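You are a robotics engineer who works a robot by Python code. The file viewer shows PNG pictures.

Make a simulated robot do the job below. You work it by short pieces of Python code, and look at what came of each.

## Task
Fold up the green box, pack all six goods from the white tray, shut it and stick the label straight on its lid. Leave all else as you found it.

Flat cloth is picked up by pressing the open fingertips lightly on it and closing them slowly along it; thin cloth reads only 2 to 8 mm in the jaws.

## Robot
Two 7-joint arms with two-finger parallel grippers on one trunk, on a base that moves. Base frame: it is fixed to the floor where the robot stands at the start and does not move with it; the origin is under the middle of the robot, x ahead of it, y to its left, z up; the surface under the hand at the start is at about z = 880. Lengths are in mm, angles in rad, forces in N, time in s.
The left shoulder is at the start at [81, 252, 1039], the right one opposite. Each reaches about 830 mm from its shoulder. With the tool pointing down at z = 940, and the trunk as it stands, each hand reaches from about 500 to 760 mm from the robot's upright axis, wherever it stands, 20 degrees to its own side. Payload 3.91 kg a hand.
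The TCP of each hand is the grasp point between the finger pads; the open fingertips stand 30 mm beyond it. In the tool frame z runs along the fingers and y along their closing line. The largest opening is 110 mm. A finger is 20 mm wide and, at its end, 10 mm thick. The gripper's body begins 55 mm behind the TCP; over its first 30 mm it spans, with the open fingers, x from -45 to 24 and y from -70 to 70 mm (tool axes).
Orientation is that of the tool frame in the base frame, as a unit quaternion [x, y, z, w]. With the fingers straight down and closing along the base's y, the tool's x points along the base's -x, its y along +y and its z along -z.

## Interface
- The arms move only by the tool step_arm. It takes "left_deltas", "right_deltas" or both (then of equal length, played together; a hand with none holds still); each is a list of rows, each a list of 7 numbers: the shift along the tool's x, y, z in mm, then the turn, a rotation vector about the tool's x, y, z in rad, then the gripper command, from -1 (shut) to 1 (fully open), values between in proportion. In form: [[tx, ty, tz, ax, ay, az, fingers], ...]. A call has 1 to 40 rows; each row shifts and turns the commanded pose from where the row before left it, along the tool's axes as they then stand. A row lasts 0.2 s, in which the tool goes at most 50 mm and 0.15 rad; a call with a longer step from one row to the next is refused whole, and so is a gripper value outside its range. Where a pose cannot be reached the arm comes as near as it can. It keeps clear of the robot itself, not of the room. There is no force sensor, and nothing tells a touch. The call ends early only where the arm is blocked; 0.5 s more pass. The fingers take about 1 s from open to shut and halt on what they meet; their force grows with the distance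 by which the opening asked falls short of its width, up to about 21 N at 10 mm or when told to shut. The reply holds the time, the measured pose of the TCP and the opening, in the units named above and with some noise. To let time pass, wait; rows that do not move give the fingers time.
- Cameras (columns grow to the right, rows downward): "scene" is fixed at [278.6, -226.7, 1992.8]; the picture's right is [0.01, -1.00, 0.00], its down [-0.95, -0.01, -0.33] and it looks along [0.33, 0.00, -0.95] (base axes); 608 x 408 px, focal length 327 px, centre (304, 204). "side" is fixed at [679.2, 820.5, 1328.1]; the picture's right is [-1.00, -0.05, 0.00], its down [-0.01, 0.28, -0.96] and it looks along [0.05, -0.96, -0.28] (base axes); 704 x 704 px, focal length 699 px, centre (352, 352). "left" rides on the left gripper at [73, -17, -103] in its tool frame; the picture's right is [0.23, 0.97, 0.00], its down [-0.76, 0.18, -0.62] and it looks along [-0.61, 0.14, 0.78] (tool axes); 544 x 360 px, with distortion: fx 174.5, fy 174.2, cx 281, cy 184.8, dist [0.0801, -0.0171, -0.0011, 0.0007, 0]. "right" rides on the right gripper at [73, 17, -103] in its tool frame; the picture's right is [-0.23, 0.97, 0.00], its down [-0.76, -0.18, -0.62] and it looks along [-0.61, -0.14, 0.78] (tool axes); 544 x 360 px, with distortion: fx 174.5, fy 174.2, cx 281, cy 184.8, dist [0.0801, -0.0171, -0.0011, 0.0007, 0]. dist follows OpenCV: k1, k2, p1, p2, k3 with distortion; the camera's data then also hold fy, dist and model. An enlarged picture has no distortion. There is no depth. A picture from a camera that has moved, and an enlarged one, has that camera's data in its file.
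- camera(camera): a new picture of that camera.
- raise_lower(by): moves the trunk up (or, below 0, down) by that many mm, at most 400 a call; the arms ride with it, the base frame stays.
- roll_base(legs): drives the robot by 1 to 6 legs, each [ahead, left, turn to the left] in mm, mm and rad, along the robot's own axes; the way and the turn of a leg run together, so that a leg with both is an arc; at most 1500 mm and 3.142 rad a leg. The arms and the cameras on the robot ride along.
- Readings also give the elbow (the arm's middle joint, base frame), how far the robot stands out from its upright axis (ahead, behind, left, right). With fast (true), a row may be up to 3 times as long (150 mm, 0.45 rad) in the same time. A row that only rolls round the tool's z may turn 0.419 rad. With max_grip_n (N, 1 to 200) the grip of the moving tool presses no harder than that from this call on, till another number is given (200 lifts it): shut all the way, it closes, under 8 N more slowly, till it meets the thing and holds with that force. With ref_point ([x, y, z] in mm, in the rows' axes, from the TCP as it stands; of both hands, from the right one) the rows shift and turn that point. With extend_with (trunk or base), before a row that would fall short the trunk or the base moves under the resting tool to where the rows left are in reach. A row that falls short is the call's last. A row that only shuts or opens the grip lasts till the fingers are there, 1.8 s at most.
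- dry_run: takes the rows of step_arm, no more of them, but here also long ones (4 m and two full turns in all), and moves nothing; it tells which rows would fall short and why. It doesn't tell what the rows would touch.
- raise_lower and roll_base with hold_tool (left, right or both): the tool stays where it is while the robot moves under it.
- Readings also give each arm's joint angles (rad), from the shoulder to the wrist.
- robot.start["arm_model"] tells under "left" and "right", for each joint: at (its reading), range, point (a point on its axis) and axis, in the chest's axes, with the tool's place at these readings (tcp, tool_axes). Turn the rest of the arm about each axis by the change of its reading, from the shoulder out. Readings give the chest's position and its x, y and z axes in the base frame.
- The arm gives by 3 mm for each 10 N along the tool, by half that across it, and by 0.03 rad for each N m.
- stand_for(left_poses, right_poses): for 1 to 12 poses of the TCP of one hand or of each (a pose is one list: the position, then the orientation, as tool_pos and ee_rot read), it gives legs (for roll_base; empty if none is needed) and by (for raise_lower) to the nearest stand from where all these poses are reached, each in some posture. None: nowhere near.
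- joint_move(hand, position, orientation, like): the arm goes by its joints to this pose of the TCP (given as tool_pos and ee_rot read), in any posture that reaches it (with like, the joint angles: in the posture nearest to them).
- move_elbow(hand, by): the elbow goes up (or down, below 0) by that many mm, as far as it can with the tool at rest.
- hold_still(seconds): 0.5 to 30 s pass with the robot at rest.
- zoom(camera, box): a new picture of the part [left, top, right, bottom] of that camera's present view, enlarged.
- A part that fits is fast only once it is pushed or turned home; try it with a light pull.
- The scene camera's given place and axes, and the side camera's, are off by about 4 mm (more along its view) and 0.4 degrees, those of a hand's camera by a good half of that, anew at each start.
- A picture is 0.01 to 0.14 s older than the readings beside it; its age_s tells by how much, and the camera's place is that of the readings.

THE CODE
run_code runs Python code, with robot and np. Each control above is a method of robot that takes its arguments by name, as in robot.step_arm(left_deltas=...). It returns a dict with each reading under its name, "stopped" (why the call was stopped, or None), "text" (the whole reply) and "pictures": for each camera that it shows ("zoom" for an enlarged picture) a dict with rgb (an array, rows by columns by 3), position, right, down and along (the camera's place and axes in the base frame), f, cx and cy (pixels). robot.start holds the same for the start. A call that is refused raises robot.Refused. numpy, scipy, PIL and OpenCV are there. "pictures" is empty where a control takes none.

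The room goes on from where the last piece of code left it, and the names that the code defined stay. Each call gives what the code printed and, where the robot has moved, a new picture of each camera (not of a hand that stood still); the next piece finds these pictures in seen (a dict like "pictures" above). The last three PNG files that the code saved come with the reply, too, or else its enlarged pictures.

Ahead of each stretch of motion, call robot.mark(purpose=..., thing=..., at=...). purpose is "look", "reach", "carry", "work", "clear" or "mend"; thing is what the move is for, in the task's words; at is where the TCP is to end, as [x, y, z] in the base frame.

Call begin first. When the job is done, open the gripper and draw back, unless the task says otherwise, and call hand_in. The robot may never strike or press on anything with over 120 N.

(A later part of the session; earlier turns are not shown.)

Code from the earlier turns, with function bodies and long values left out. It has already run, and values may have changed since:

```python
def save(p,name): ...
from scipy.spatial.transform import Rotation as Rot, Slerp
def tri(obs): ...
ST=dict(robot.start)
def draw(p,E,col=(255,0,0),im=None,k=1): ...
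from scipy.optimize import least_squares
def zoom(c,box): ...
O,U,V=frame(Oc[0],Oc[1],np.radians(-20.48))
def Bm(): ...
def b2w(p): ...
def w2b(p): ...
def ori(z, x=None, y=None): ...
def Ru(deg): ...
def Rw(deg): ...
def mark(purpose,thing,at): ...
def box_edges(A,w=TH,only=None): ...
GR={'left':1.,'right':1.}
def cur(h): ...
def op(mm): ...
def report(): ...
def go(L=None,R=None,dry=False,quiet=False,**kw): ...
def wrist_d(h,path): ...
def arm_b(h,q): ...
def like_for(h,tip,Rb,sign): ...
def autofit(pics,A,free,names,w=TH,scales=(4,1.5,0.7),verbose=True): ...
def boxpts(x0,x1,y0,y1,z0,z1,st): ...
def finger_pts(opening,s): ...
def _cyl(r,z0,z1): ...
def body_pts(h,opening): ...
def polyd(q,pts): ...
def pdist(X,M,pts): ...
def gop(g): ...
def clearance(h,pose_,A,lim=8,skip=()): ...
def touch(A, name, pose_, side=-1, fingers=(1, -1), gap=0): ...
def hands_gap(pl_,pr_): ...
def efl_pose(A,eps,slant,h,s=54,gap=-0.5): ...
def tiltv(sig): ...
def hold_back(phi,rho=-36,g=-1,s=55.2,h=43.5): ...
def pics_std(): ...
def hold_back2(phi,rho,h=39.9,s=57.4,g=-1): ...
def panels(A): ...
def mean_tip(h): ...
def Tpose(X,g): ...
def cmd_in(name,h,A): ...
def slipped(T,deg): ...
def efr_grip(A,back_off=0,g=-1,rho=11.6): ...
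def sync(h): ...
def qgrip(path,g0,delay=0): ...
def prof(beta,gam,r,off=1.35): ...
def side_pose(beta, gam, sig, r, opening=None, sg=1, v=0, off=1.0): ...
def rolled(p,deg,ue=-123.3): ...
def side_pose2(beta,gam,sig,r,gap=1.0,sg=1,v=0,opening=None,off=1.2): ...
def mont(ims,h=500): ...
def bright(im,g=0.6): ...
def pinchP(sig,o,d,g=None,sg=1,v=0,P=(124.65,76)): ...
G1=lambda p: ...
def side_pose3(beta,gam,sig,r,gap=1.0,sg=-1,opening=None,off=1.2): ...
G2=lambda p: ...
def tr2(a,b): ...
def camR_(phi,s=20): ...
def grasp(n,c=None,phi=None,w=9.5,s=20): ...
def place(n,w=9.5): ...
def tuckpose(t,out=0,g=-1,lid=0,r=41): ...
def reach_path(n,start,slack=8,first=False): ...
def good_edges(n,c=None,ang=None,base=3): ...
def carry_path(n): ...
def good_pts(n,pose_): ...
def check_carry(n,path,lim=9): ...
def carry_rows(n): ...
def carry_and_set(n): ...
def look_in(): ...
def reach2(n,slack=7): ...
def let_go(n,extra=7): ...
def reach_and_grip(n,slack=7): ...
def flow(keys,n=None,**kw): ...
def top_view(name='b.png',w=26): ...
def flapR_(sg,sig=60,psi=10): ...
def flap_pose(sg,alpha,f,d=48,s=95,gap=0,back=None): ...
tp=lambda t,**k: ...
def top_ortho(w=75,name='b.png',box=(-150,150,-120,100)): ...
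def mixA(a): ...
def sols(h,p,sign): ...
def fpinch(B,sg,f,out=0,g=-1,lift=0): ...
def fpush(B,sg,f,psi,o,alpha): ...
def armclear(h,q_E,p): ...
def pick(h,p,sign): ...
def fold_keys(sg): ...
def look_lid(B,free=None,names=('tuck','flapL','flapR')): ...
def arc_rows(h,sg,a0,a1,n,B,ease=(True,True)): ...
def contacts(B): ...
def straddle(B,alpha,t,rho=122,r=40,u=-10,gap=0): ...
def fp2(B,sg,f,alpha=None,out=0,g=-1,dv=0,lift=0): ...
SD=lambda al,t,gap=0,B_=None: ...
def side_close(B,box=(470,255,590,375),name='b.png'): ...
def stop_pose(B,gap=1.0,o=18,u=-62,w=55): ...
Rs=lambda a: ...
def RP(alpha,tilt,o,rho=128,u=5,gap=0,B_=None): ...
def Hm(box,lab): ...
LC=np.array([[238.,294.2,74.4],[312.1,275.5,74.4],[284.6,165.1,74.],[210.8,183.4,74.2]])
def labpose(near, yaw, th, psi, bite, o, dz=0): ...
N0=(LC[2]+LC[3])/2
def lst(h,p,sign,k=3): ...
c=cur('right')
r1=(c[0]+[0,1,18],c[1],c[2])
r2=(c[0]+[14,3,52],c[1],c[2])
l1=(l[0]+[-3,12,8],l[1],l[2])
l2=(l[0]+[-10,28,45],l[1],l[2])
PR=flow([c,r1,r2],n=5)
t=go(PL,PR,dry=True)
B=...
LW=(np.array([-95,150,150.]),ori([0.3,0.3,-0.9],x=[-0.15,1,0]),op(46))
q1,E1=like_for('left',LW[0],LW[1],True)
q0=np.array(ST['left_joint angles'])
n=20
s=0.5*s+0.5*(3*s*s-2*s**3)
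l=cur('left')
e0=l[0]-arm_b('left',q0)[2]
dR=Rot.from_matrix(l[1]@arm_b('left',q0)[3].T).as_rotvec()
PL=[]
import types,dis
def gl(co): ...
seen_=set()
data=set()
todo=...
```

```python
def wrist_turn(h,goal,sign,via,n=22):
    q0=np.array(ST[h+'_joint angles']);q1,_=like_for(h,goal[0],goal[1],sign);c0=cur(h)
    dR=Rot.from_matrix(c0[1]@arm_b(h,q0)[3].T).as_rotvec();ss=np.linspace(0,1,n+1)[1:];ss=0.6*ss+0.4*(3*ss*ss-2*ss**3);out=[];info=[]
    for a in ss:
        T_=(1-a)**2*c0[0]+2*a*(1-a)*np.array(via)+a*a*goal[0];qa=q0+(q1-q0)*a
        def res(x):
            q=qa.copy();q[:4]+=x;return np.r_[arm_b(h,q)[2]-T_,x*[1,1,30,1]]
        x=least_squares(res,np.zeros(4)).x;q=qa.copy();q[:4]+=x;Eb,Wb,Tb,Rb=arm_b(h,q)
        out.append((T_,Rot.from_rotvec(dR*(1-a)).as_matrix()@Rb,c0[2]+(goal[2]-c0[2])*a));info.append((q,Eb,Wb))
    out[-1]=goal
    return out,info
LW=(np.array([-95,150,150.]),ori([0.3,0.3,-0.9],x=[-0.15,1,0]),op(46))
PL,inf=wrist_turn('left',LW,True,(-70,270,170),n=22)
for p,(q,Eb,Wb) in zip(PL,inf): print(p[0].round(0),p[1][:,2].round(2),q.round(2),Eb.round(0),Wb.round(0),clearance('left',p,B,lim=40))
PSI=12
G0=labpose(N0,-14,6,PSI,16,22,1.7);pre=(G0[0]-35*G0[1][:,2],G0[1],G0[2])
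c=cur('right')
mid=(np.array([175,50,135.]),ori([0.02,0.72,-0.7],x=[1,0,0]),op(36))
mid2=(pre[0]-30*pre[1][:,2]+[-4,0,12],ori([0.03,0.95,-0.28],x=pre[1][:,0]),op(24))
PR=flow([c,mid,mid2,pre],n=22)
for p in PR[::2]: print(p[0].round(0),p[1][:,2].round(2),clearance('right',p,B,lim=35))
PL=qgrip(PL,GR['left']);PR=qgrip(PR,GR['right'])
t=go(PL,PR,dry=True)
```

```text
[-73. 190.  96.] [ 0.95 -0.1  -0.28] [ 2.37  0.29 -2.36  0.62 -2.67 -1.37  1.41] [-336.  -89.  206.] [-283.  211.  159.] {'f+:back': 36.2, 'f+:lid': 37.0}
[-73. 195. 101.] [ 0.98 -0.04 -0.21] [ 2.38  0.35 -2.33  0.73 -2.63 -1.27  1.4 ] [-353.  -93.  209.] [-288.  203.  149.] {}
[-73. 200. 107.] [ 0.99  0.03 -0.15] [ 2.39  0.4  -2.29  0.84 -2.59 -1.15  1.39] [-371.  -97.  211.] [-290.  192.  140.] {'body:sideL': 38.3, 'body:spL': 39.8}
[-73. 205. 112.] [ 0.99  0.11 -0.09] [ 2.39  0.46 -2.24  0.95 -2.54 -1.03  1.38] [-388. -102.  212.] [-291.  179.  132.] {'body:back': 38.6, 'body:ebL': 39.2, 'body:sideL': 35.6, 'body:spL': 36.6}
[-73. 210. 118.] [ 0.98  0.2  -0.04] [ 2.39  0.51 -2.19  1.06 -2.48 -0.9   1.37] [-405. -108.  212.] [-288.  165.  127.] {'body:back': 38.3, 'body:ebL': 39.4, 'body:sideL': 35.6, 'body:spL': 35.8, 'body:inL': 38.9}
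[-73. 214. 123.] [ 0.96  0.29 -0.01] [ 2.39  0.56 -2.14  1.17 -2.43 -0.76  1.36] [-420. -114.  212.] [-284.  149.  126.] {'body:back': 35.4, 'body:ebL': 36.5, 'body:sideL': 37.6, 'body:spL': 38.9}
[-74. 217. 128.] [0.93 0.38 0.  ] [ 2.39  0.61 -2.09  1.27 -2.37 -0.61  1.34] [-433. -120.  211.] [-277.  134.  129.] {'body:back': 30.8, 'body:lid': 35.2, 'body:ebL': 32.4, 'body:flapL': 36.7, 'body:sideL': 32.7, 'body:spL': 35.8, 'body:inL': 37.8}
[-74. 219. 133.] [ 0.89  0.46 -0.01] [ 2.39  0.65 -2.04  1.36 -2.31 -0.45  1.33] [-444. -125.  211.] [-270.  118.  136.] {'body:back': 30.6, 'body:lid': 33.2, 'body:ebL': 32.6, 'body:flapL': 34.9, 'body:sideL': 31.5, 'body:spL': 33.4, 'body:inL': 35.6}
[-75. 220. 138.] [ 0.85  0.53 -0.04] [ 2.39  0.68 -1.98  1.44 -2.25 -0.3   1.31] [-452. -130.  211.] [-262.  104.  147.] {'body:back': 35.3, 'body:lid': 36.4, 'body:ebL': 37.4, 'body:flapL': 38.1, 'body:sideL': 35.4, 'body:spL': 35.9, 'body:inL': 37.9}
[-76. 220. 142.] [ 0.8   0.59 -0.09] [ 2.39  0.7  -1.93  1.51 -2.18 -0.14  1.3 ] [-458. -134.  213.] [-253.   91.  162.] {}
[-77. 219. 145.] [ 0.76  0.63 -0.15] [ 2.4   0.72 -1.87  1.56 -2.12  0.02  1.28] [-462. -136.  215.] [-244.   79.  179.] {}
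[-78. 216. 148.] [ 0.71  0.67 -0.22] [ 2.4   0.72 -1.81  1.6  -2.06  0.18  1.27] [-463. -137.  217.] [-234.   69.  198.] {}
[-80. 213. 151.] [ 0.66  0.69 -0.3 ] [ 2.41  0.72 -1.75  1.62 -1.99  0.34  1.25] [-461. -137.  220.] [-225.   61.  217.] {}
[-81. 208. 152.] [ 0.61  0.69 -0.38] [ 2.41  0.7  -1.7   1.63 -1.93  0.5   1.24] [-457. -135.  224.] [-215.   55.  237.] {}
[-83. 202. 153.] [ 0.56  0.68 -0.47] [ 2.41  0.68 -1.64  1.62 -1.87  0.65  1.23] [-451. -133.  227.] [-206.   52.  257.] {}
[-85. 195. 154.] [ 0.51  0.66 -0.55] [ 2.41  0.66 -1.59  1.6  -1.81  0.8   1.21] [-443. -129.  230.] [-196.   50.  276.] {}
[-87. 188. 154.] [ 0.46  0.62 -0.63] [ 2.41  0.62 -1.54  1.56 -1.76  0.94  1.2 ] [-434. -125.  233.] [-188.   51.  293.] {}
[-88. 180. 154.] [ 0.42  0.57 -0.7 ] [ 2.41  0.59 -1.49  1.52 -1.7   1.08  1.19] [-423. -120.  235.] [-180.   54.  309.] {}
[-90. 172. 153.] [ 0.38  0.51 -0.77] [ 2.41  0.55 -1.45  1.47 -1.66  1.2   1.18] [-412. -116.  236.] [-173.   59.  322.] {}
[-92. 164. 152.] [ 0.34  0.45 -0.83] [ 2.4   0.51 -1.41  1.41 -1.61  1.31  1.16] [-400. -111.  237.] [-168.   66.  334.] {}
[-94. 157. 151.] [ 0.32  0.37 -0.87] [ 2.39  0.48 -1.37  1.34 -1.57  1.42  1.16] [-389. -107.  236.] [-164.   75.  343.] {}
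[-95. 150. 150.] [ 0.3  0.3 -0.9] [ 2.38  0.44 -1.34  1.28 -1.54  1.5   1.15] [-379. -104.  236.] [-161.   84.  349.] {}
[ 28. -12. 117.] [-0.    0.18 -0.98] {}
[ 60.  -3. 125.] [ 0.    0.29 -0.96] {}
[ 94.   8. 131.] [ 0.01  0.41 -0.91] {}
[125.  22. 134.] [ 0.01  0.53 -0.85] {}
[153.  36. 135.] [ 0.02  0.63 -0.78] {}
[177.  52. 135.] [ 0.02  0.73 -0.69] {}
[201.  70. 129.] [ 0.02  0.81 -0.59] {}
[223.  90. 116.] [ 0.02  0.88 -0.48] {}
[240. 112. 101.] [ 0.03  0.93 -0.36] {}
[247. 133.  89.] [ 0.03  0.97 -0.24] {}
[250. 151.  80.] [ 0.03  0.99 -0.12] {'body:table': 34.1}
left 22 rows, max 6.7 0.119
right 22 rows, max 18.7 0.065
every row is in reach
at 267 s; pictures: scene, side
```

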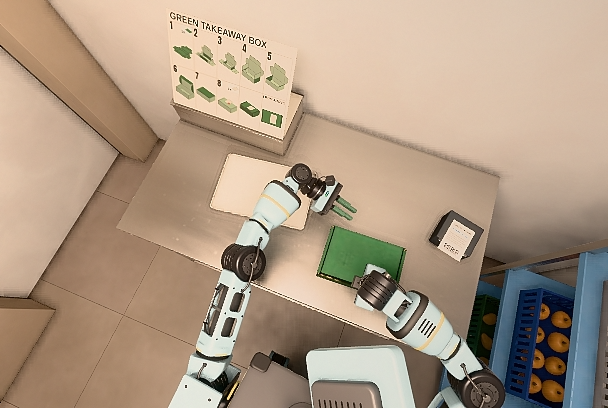

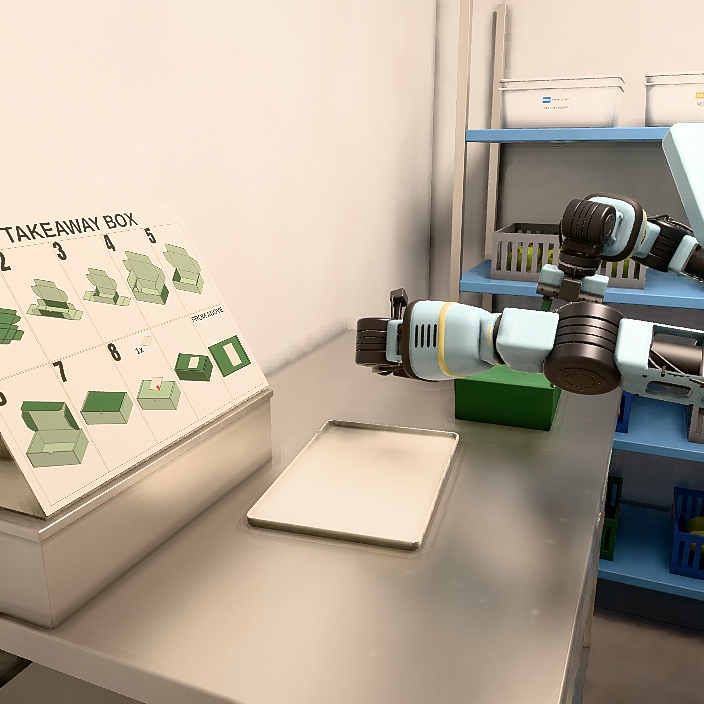

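```python
mark('reach','label',G0[0]-30*G0[1][:,2])
r=go(PL[:14],PR[:14])
```

```text
["left joints allow a turn about the tool's z of: [5.585, -1.92]", "right joints allow a turn about the tool's z of: [4.712, -2.967]"]
left tip [-81.8 205.1 149.9] err [-0.5 -2.6 -2.3] rot err [-0.001  0.006  0.004] open 35.3 q [ 2.44  0.7  -1.74  1.63 -1.93  0.48  1.26] elbow [-457. -139.  229.]
right tip [211.2  80.5 120.9] err [-1.6  0.7 -1.8] rot err [0.003 0.    0.002] open 32.9 q [ 2.4   0.9  -1.59  2.13  0.83 -1.27 -0.27] elbow [ 470. -255.  215.]
at 270 s; pictures: scene, right, left, side
```

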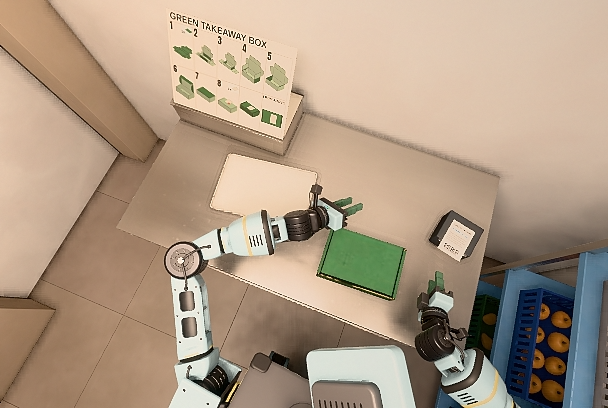

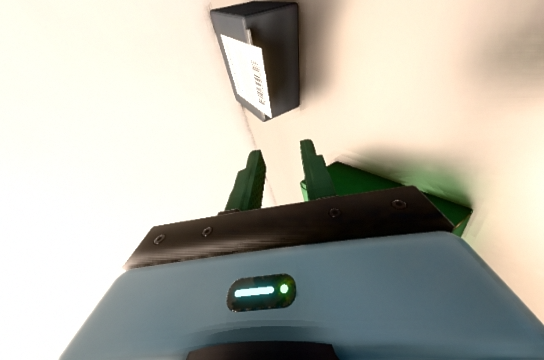

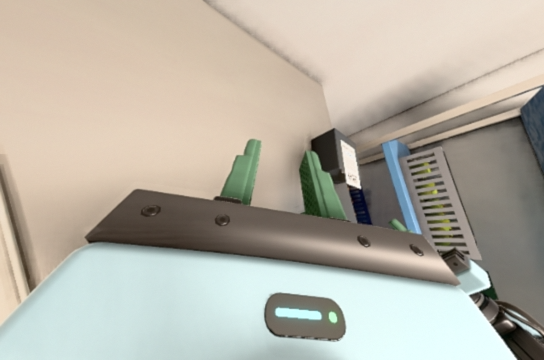

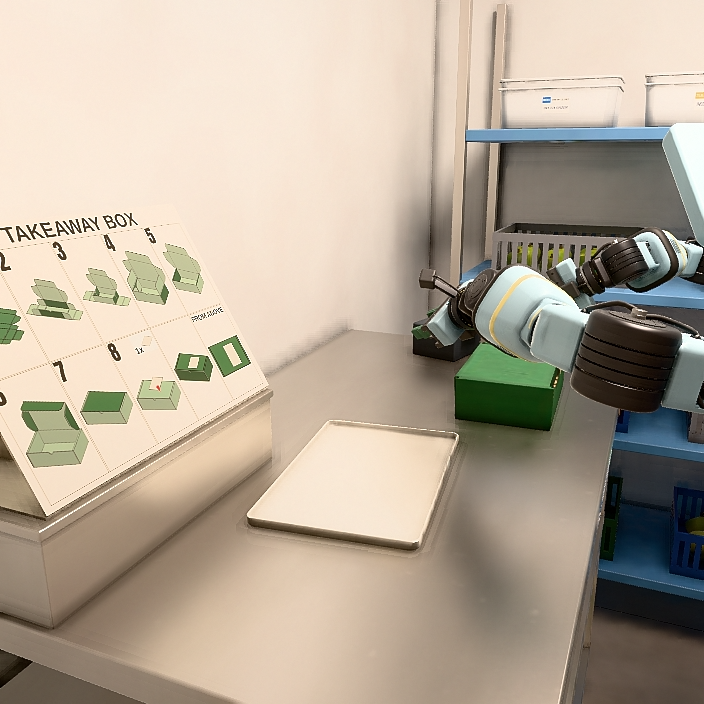

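```python
BOXS=zoom('scene',[305,215,420,305]);BOXD=zoom('side',[440,325,575,440])
B=autofit([BOXS,BOXD],B,['u','v','yaw','lid','back'],['front','back','lid','sideL','sideR'],w=0.5,scales=(1.5,0.7))
save(draw(BOXS,box_edges(B,0,only=['front','back','lid','sideL','sideR']),k=2),'a.png');save(BOXD['rgb'],'b.png')
LAB2=zoom('right',[170,0,360,126])
def lab_edges(C): return [(b2w(C[i]),b2w(C[(i+1)%4])) for i in range(4)]
save(draw(LAB2,lab_edges(LC),k=2),'c.png')
```

```text
{'u': -0.3, 'v': 54.5, 'yaw': 2.5, 'lid': 97.7, 'back': 85.6} inliers 0.5
at 270 s; pictures: a.png, b.png, c.png
```

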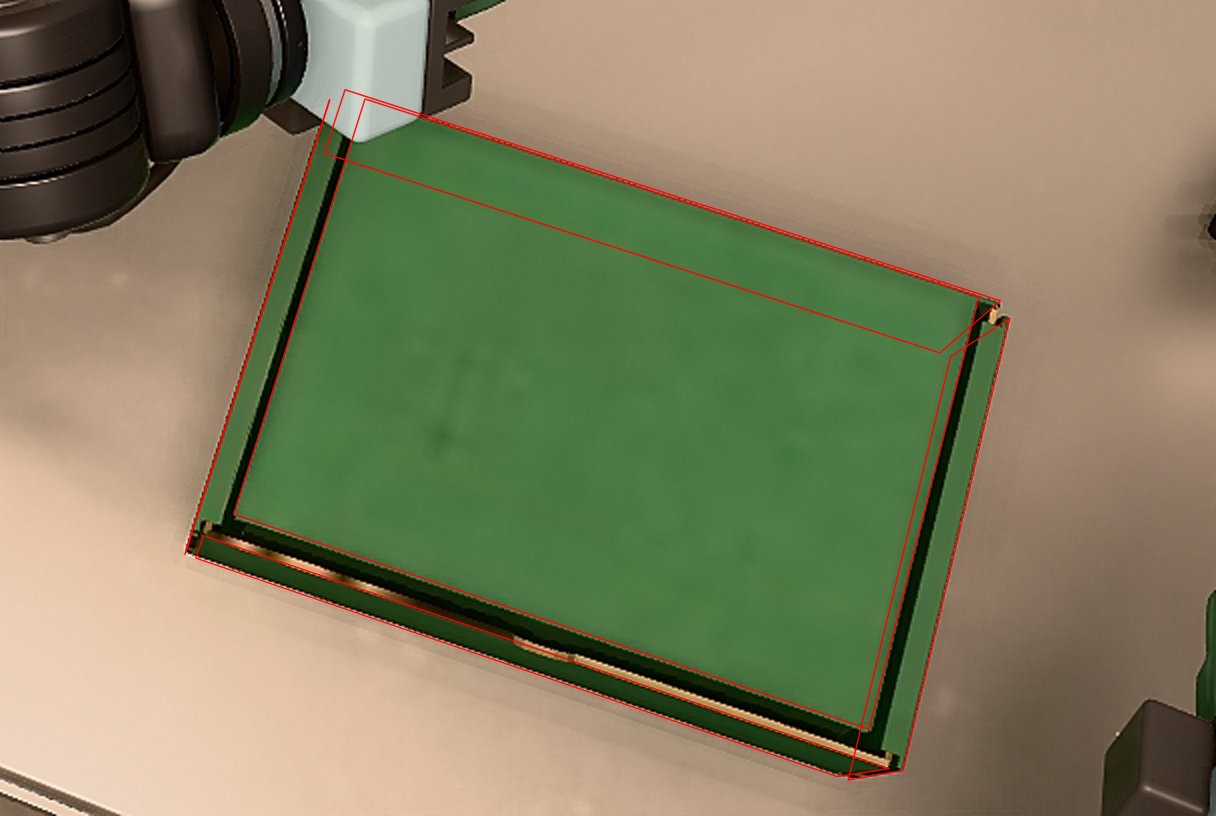

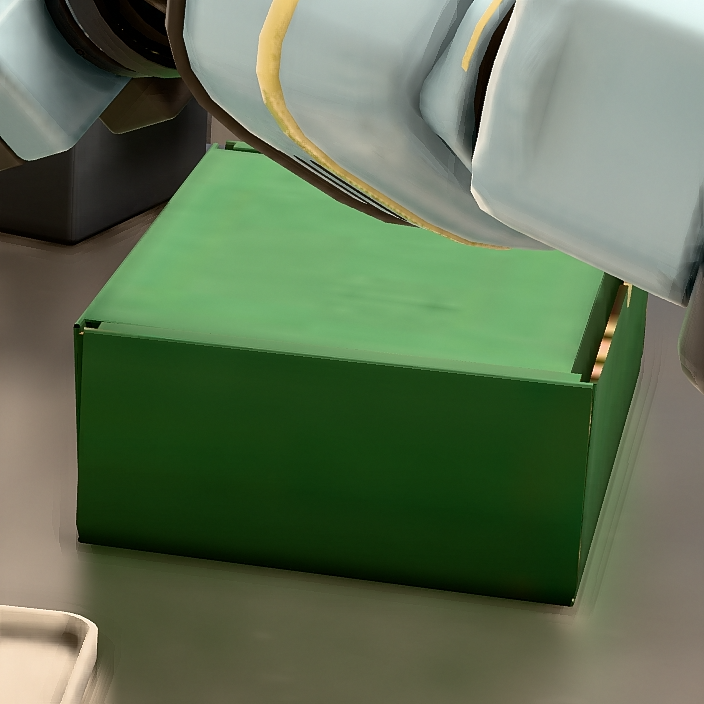

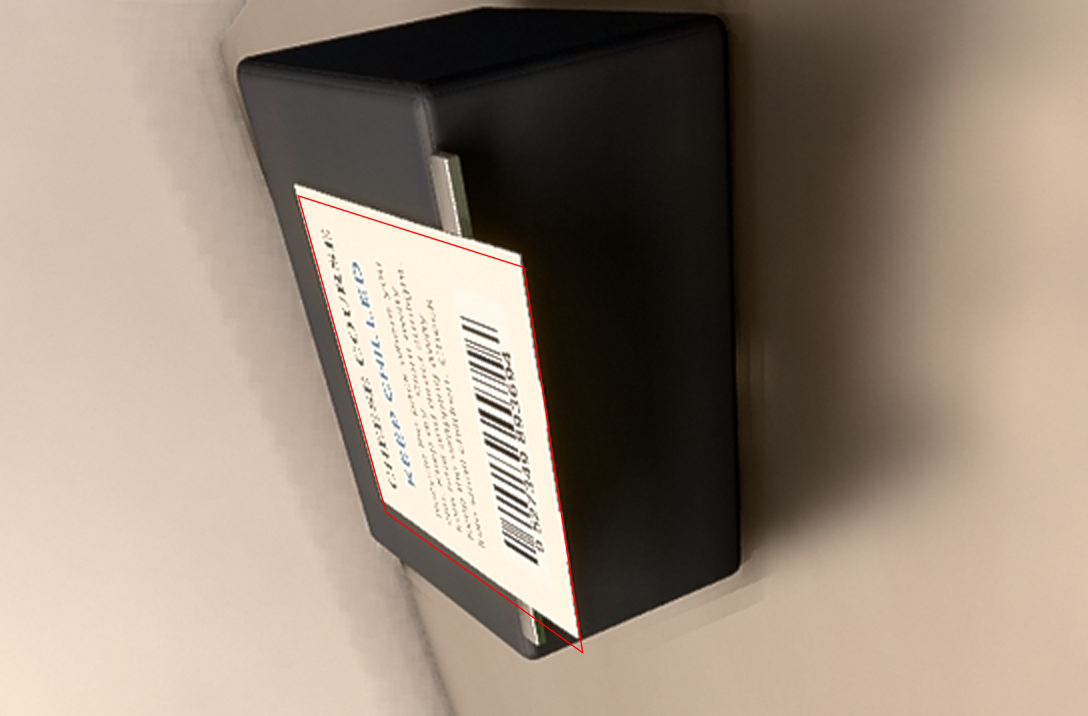

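```python
t=go(PL[14:],PR[14:],dry=True)
if 'every row' in t:
    r=go(PL[14:],PR[14:])
    LAB3=zoom('right',[170,20,400,200]);save(draw(LAB3,lab_edges(LC),k=2),'c.png')
    pd=zoom('side',[400,290,540,380]);save(pd['rgb'],'b.png')
    print(mean_tip('right'))
```

```text
left 8 rows, max 6.7 0.105
right 8 rows, max 16.6 0.065
every row is in reach
["left joints allow a turn about the tool's z of: [4.014, -1.92]", "right joints allow a turn about the tool's z of: [4.887, -3.665]"]
left tip [-95.2 148.9 147.9] err [-0.2 -1.1 -2.1] rot err [ 0.001 -0.003  0.005] open 43.5 q [ 2.61  0.45 -1.74  1.28 -1.25  1.28  1.12] elbow [-381. -124.  290.]
right tip [249.5 155.9  77.6] err [-0.8  1.  -0.2] rot err [-0.003 -0.001  0.   ] open 22.7 q [ 2.06  0.92 -1.63  1.97 -0.05 -1.    0.08] elbow [ 477. -260.  135.]
(array([250.523, 155.659,  77.141]), array([[ 0.999, -0.025,  0.034],
       [-0.036, -0.104,  0.994],
       [-0.022, -0.994, -0.104]]))
at 272 s; pictures: scene, right, left, side, c.png, b.png
```

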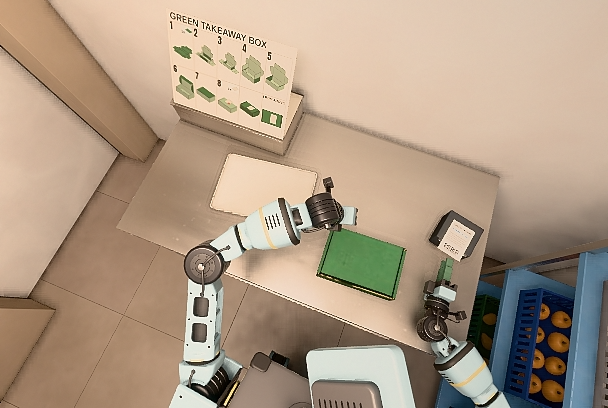

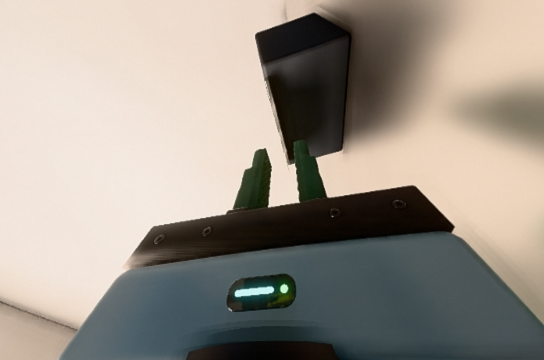

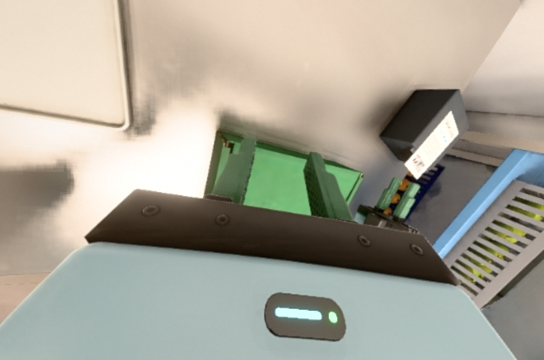

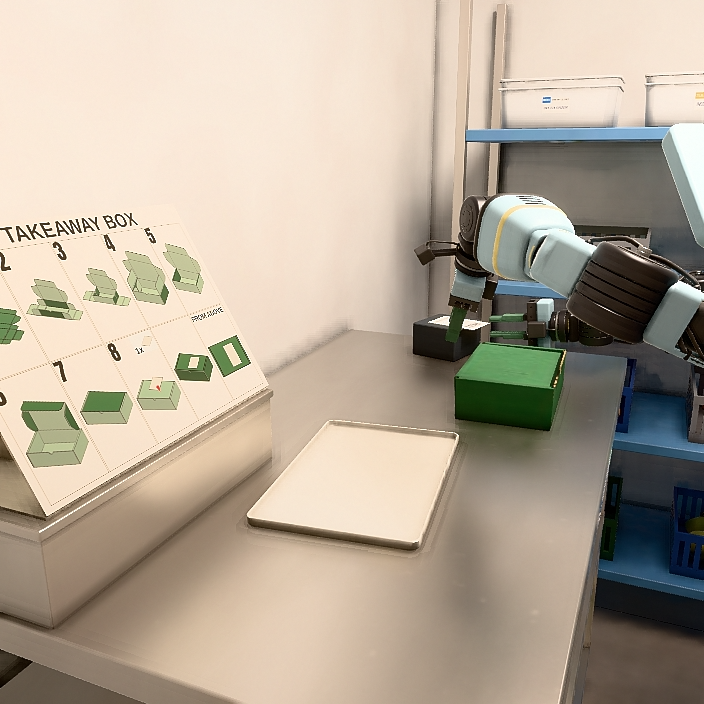

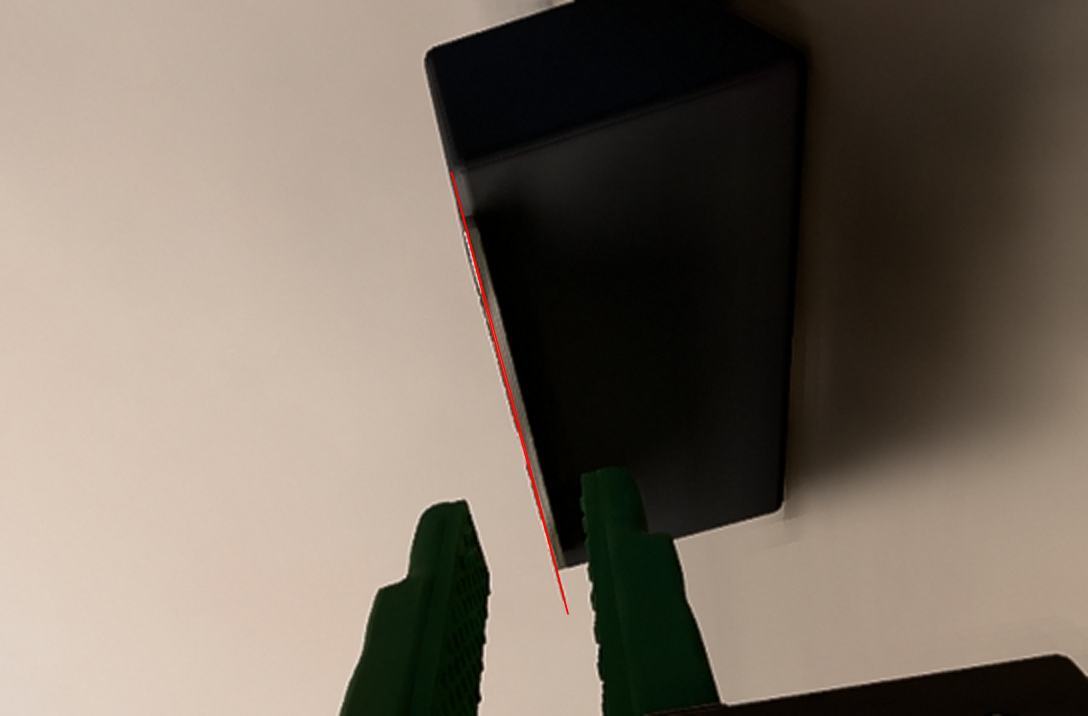

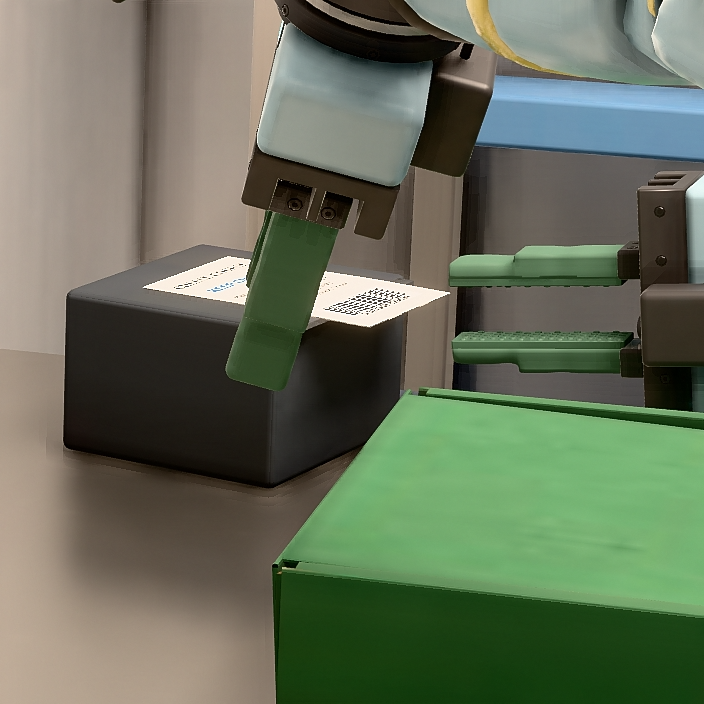

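```python
G1_=labpose(N0+[0.5,-0.8,0],-14,3,PSI,16,22,1.6)
print(G1_[0],pick('right',G1_,False))
c=cur('right');P=flow([c,G1_],n=5)
P=[(p[0],p[1],GR['right']) for p in P]+[(G1_[0],G1_[1],-1)]
t=go(None,P,dry=True)
if 'every row' in t:
    r=go(None,P)
    pd=zoom('side',[400,290,540,380]);save(pd['rgb'],'b.png')
    ps=zoom('scene',[410,205,500,285]);save(draw(ps,lab_edges(LC),k=2),'a.png')
    pr=zoom('right',[170,20,400,200]);save(draw(pr,lab_edges(LC),k=2),'c.png')
```

```text
[252.065 188.953  74.863] (np.float64(0.68), array([ 1.4 ,  0.66, -0.75,  1.83, -0.1 , -0.87, -0.55]), array([ 420., -263.,  -15.]), -21)
right 6 rows, max 10.7 0.016
every row is in reach
["right joints allow a turn about the tool's z of: [4.887, -3.84]"]
left tip [-94.5 148.9 149.5] err [ 0.5 -1.1 -0.5] rot err [-0.    -0.001  0.009] open 43.5 q [ 2.61  0.45 -1.74  1.28 -1.25  1.28  1.12] elbow [-386. -127.  292.]
right tip [252.8 188.7  76.8] err [ 0.7 -0.3  1.9] rot err [ 0.004  0.    -0.   ] open 0.3 q [ 2.04  0.85 -1.63  1.83 -0.15 -0.94  0.13] elbow [ 464. -243.  131.]
at 274 s; pictures: scene, right, side, b.png, a.png, c.png
```

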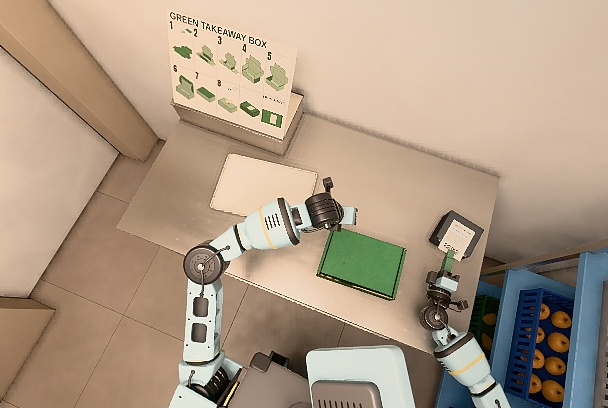

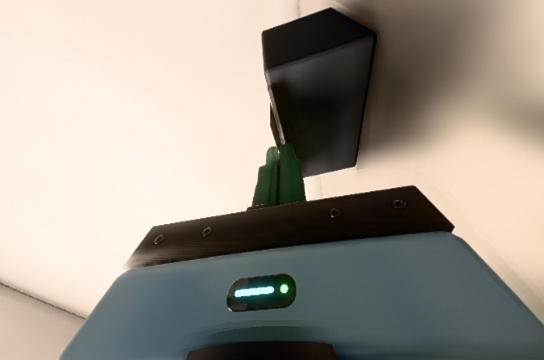

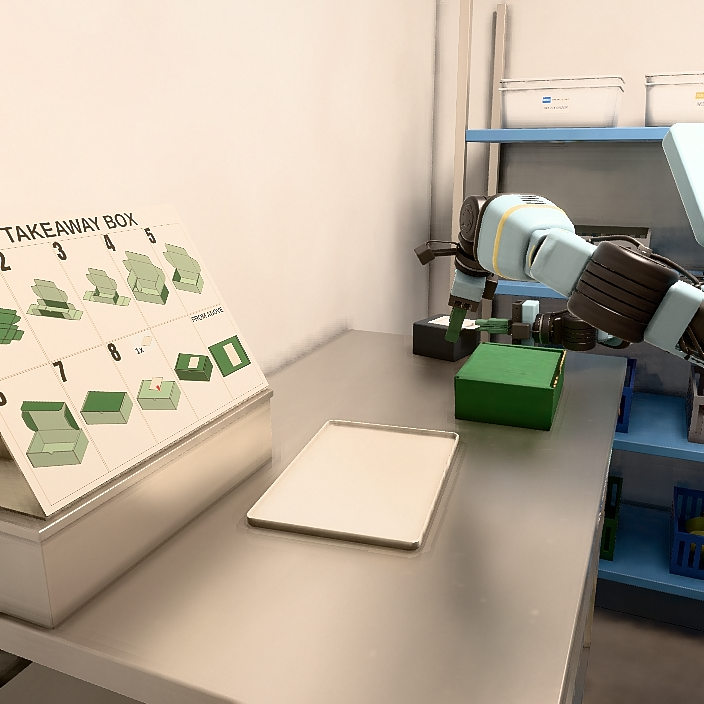

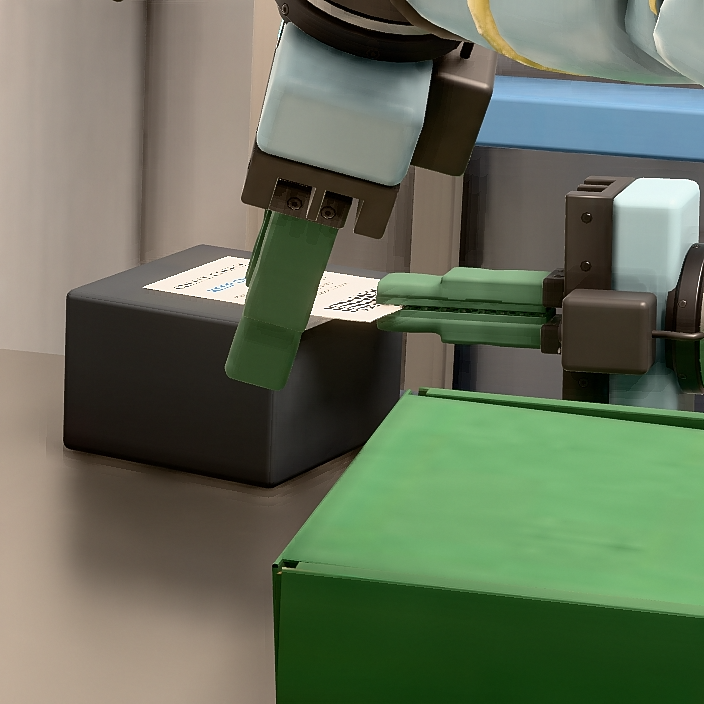

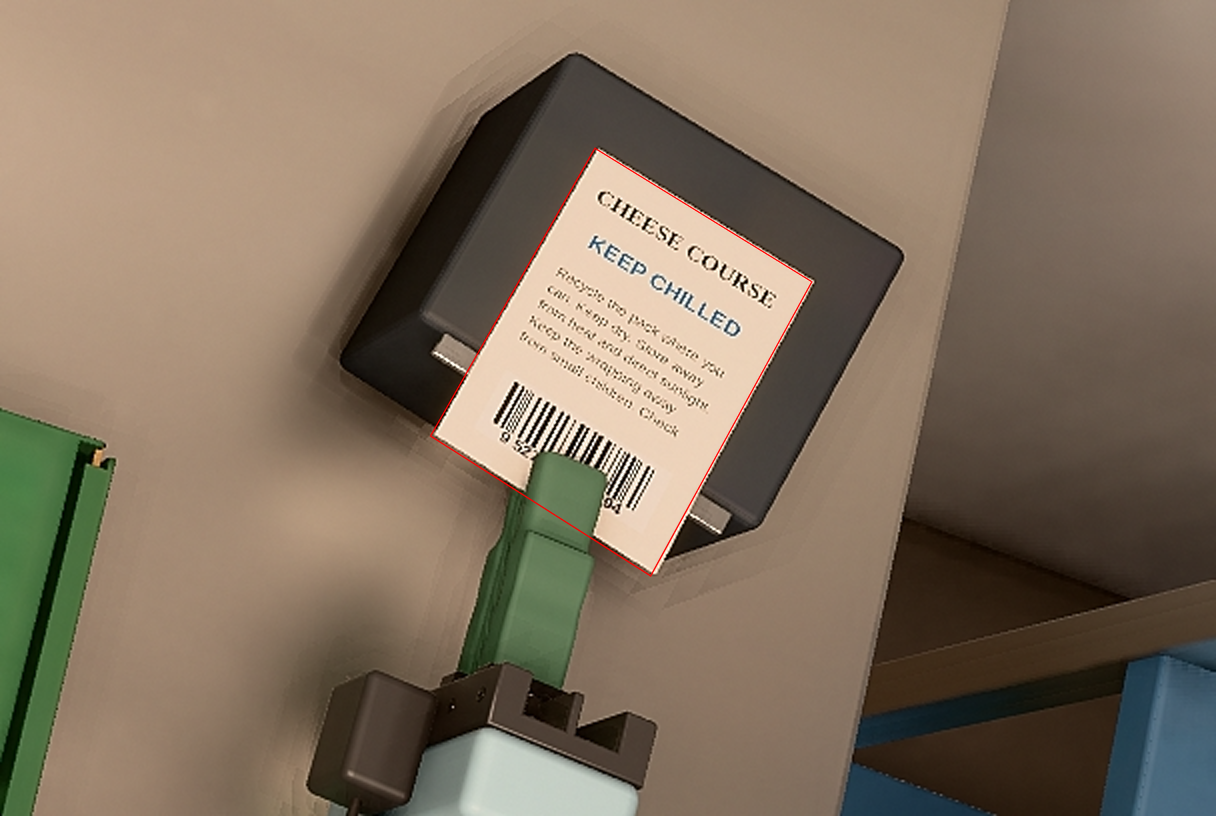

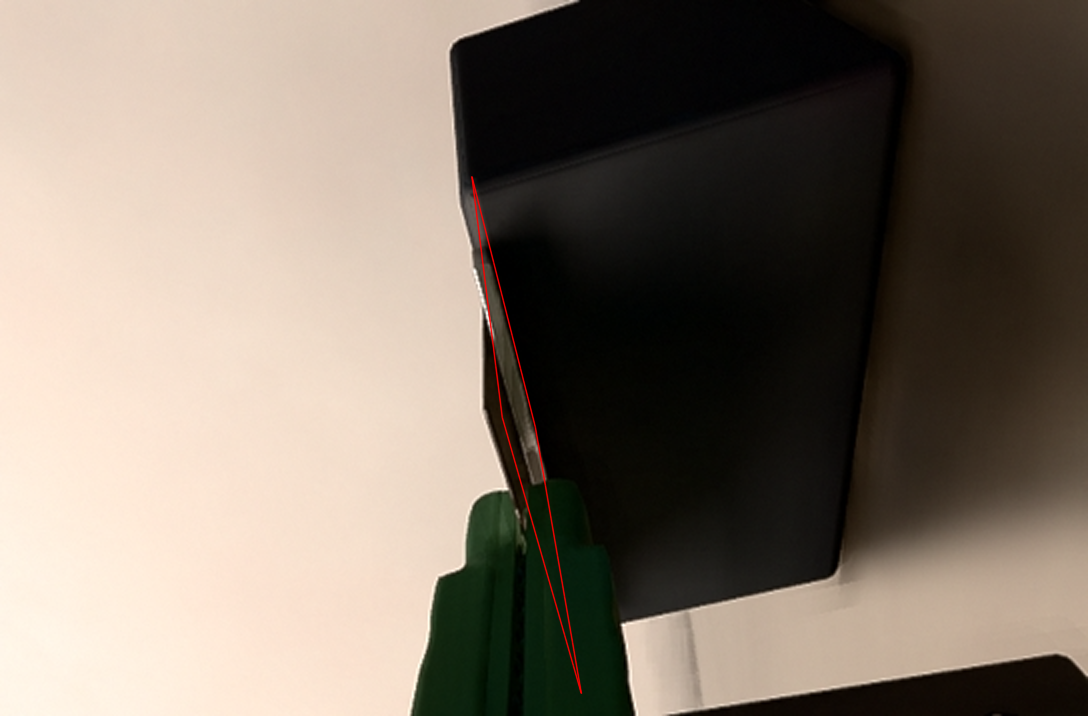

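```python
Nt=np.array([B['u'],B['v'],0])+Rw(B['yaw'])@[20.2,-57,0]+[0,0,98]
pt=labpose(Nt,B['yaw'],11,PSI,16,0)
mark('carry','label',pt[0]-30*pt[1][:,2])
c=cur('right')
k1=labpose(N0+[0,-3,14],-14,3.5,PSI,16,0,1.6);k2=labpose(N0+[-10,-22,42],-13,4,PSI,16,0,1.6)
P=flow([c,k1,k2],n=7)
r=go(None,P)
pd=zoom('side',[400,270,540,380]);save(pd['rgb'],'b.png')
ps=zoom('scene',[410,205,500,285]);save(draw(ps,lab_edges(LC),k=2),'a.png')
pr=zoom('right',[170,20,400,200]);save(draw(pr,[],k=2),'c.png')
```

```text
["right joints allow a turn about the tool's z of: [4.887, -3.665]"]
left tip [-94.4 149.1 149.3] err [ 0.6 -0.9 -0.7] rot err [ 0.001 -0.005  0.005] open 43.5 q [ 2.61  0.46 -1.74  1.28 -1.25  1.28  1.12] elbow [-383. -128.  290.]
right tip [241.4 166.8 115.5] err [ 0.1 -1.  -1.1] rot err [ 0.001 -0.003 -0.003] open 0.3 q [ 2.13  0.89 -1.63  1.94 -0.01 -0.99  0.05] elbow [ 475. -250.  152.]
at 276 s; pictures: scene, right, side, b.png, a.png, c.png
```

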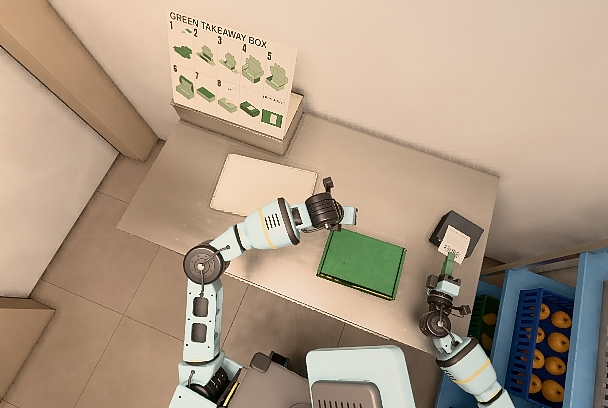

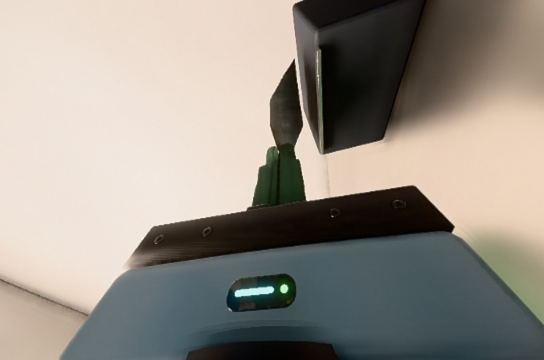

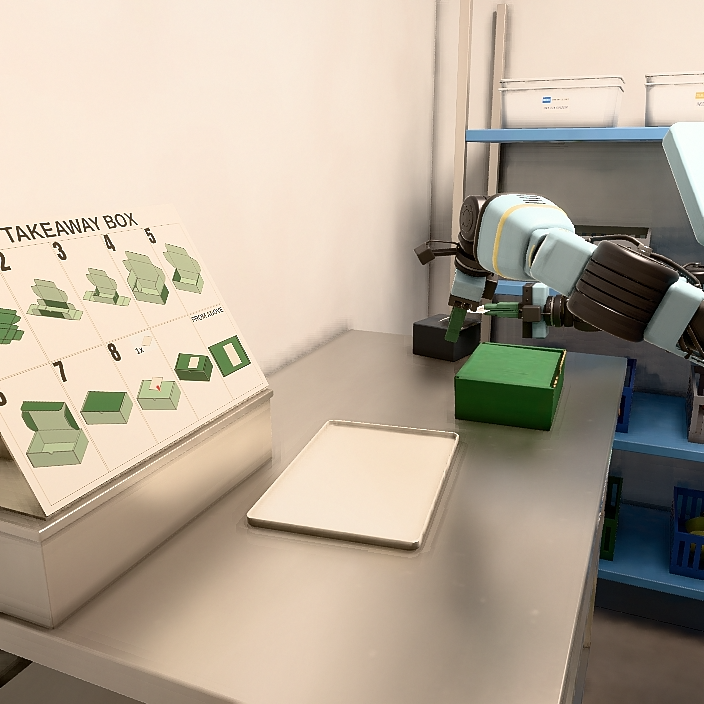

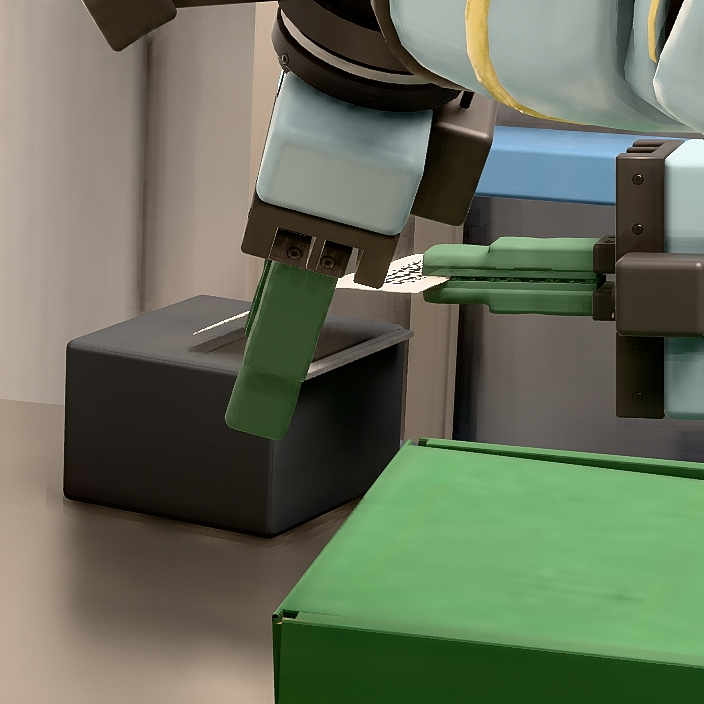

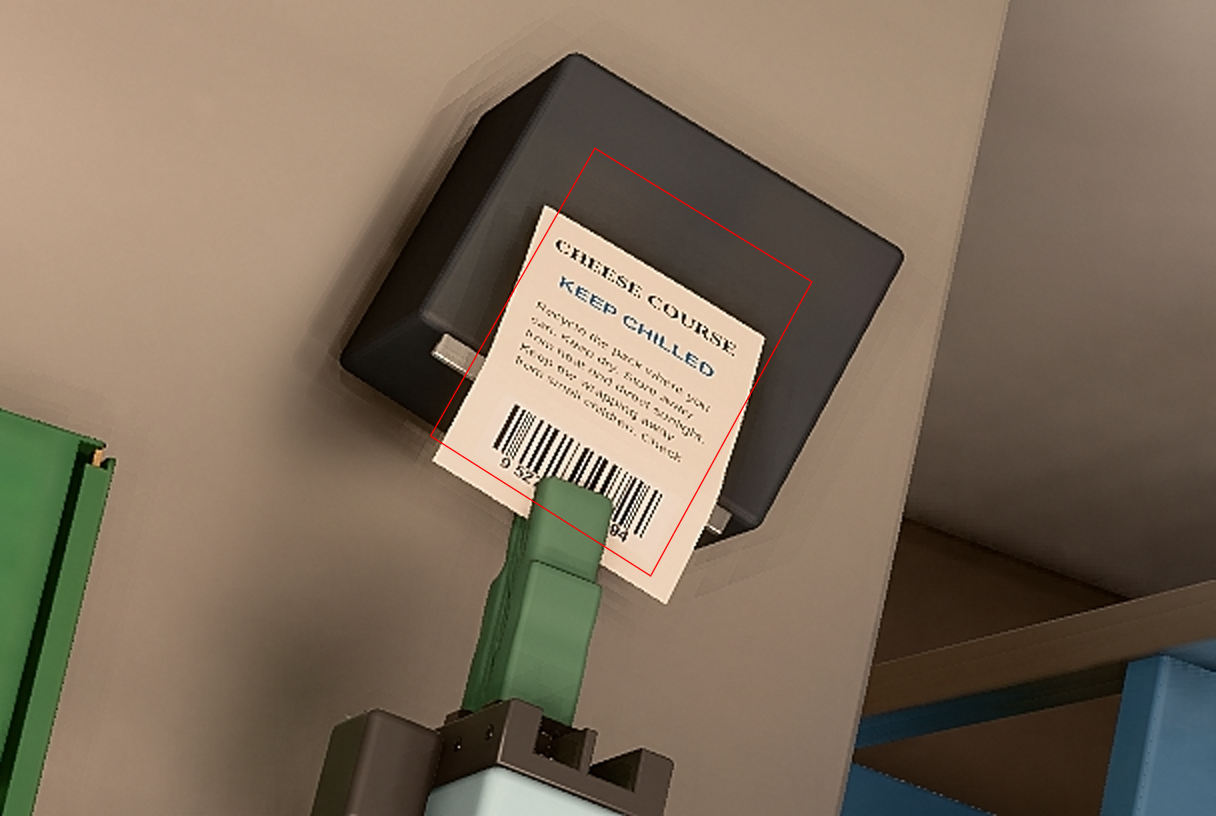

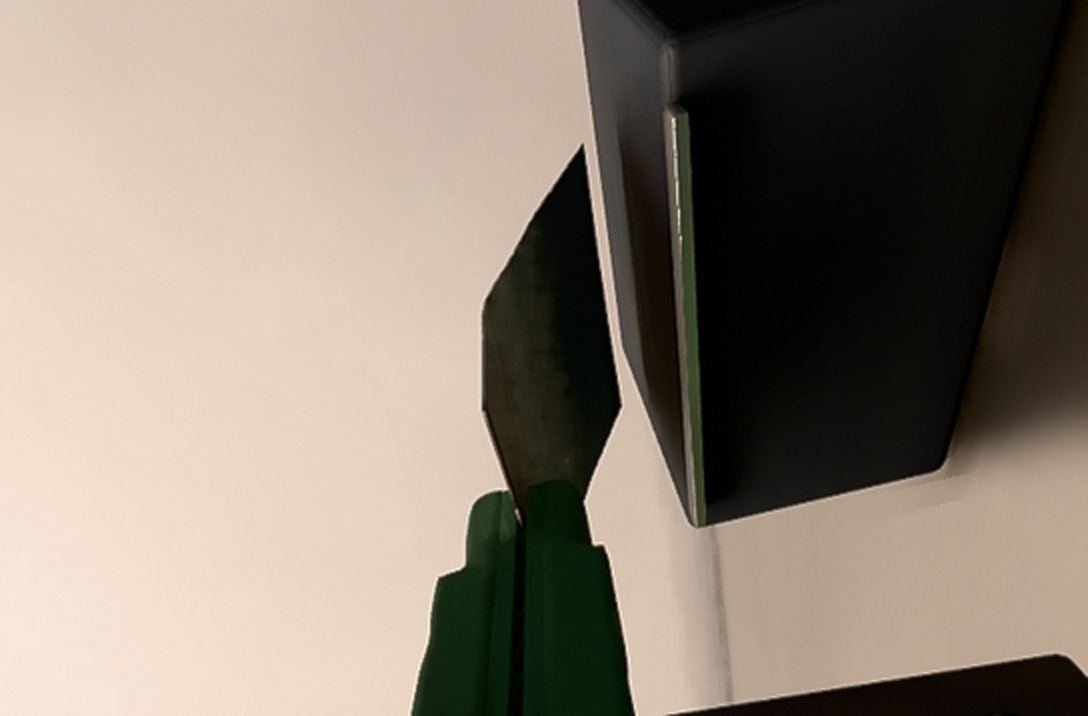

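```python
mt,mR=mean_tip('right');gR=cur('right')
Lf=mR@ (Rw(PSI)@np.array([[1,0,0],[0,0,1],[0,-1,0.]])).T   # label axes if it lies as planned
print(Lf.round(3))
pts={}
for nm,obs in (('FL',[(ps,544/2,205/2),(pr,621/2,405/2),(pd,194,335)]),('FR',[(ps,765/2,336/2),(pr,583/2,144/2)]),('NR',[(ps,667/2,603/2),(pr,483/2,408/2)]),('KR',[(ps,718/2,503/2),(pr,484/2,303/2)])):
    X,e=tri(obs);X=w2b(X);pts[nm]=X;print(nm,X.round(1),np.round(e,1),'in label axes from tip',(Lf.T@(X-mt)).round(1))
ps2=zoom('scene',[435,215,485,275]);save(ps2['rgb'],'a.png')
pr2=zoom('right',[250,45,320,165]);save(bright(pr2['rgb']) if True else pr2['rgb'],'b.png')
pl=zoom('left',[380,90,480,230]);save(pl['rgb'],'c.png')
```

```text
[[ 0.973  0.228  0.013]
 [-0.229  0.971  0.066]
 [ 0.002 -0.067  0.998]]
FL [227.  267.1  81.3] [1.9 1.7 0.5] in label axes from tip [-37.4  95.7 -27.7]
FR [300.4 249.8  81.8] [1.1 1.1] in label axes from tip [ 37.9  95.7 -27.4]
NR [276.2 146.1 115.2] [0.9 0.9] in label axes from tip [ 38.2 -12.9  -1.3]
KR [284.7 181.6 112.6] [0.5 0.5] in label axes from tip [38.3 23.7 -1.4]
at 276 s; pictures: a.png, b.png, c.png
```

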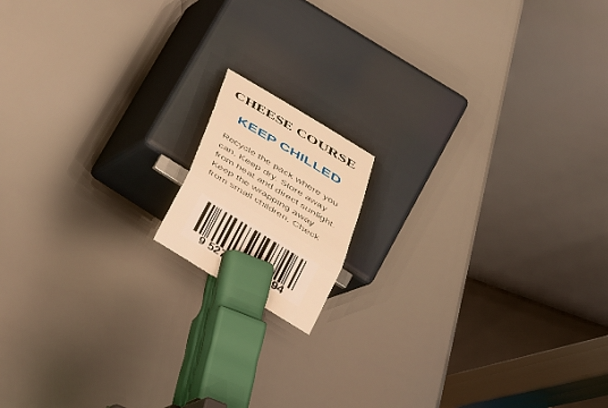

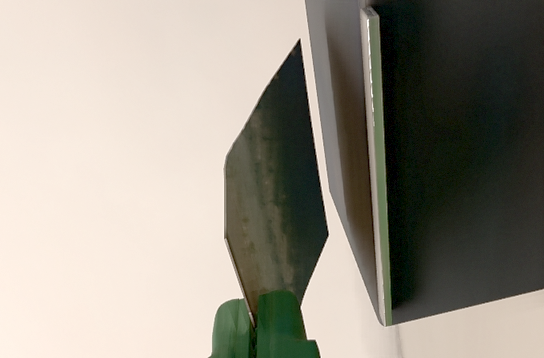

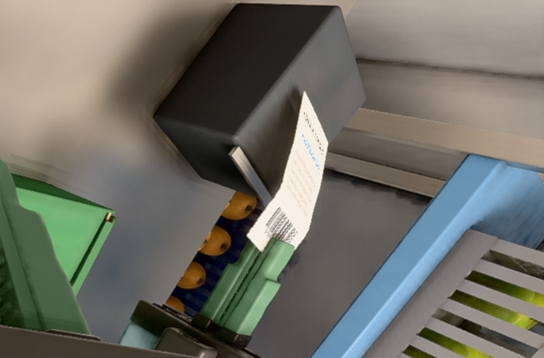

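```python
B['lid']=96.5
def boxp(u,v,w): return np.array([B['u'],B['v'],0])+Rw(B['yaw'])@[u,v,0]+[0,0,w]
LU,LV=20.2,4.5
def tippose(tip,th,yaw=None,o=0):
    p=labpose([0,0,0],B['yaw'] if yaw is None else yaw,th,PSI,0,o);return (np.array(tip,float),p[1],p[2])
def free_far(th): return Ru(-th)@[0,95.7,-27.5]
TH_=9
f_=free_far(TH_);print(f_)
HOV=tippose(boxp(LU-0.3,LV+57-f_[1],75-f_[2]+9),TH_)
TOUCH=tippose(boxp(LU-0.3,LV+57-f_[1],75-f_[2]),TH_)
DOWN=tippose(boxp(LU-0.3,LV+57-98,92),TH_)
OUT=tippose(DOWN[0]+[12,-26,8],TH_,o=10)
for p in (HOV,TOUCH,DOWN,OUT): print(p[0].round(1),wrist_d('right',[p]),clearance('right',p,B,lim=15));
c=cur('right')
k1=tippose([200,128,140],5,yaw=-10);k2=tippose([95,52,142],7,yaw=-2)
P=flow([c,k1,k2,HOV],n=14)
t=go(None,P+flow([HOV,TOUCH,DOWN],n=6)+flow([DOWN,OUT],n=3),dry=True)
lst('right',OUT,False)
```

```text
[  0.     90.22  -42.132]
[ 20.9  26.7 126.1] [311.] {}
[ 20.9  26.7 117.1] [312.] {}
[21.2 18.9 92. ] [306.] {'f+:front': 10.5, 'f+:lid': 11.5, 'f+:tuck': 14.8}
[ 33.2  -7.1 100. ] [277.] {'f+:front': 13.4}
right 23 rows, max 22.2 0.025
every row is in reach
     0.07 [ 0.89 -0.16 -0.55  2.45 -0.22 -1.39 -1.44] [ 155. -333. -144.] 72
     0.03 [ 0.77 -0.37 -0.47  2.45 -0.24 -1.33 -1.69] [  88. -367. -136.] 81
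     0.07 [ 1.24  0.27 -0.83  2.45 -0.14 -1.5  -0.85] [ 299. -253.  -89.] 48
     0.07 [ 1.59  0.49 -1.15  2.45 -0.05 -1.54 -0.43] [ 368. -207.    5.] 17
     0.07 [ 2.04  0.57 -1.56  2.45  0.05 -1.54 -0.01] [ 394. -181.  125.] 74
     0.07 [ 2.49  0.49 -1.98  2.45  0.14 -1.5   0.41] [ 372. -180.  248.] 99
     0.07 [ 2.85  0.28 -2.3   2.45  0.21 -1.42  0.83] [ 306. -204.  352.] 99
at 276 s; pictures: scene, side
```

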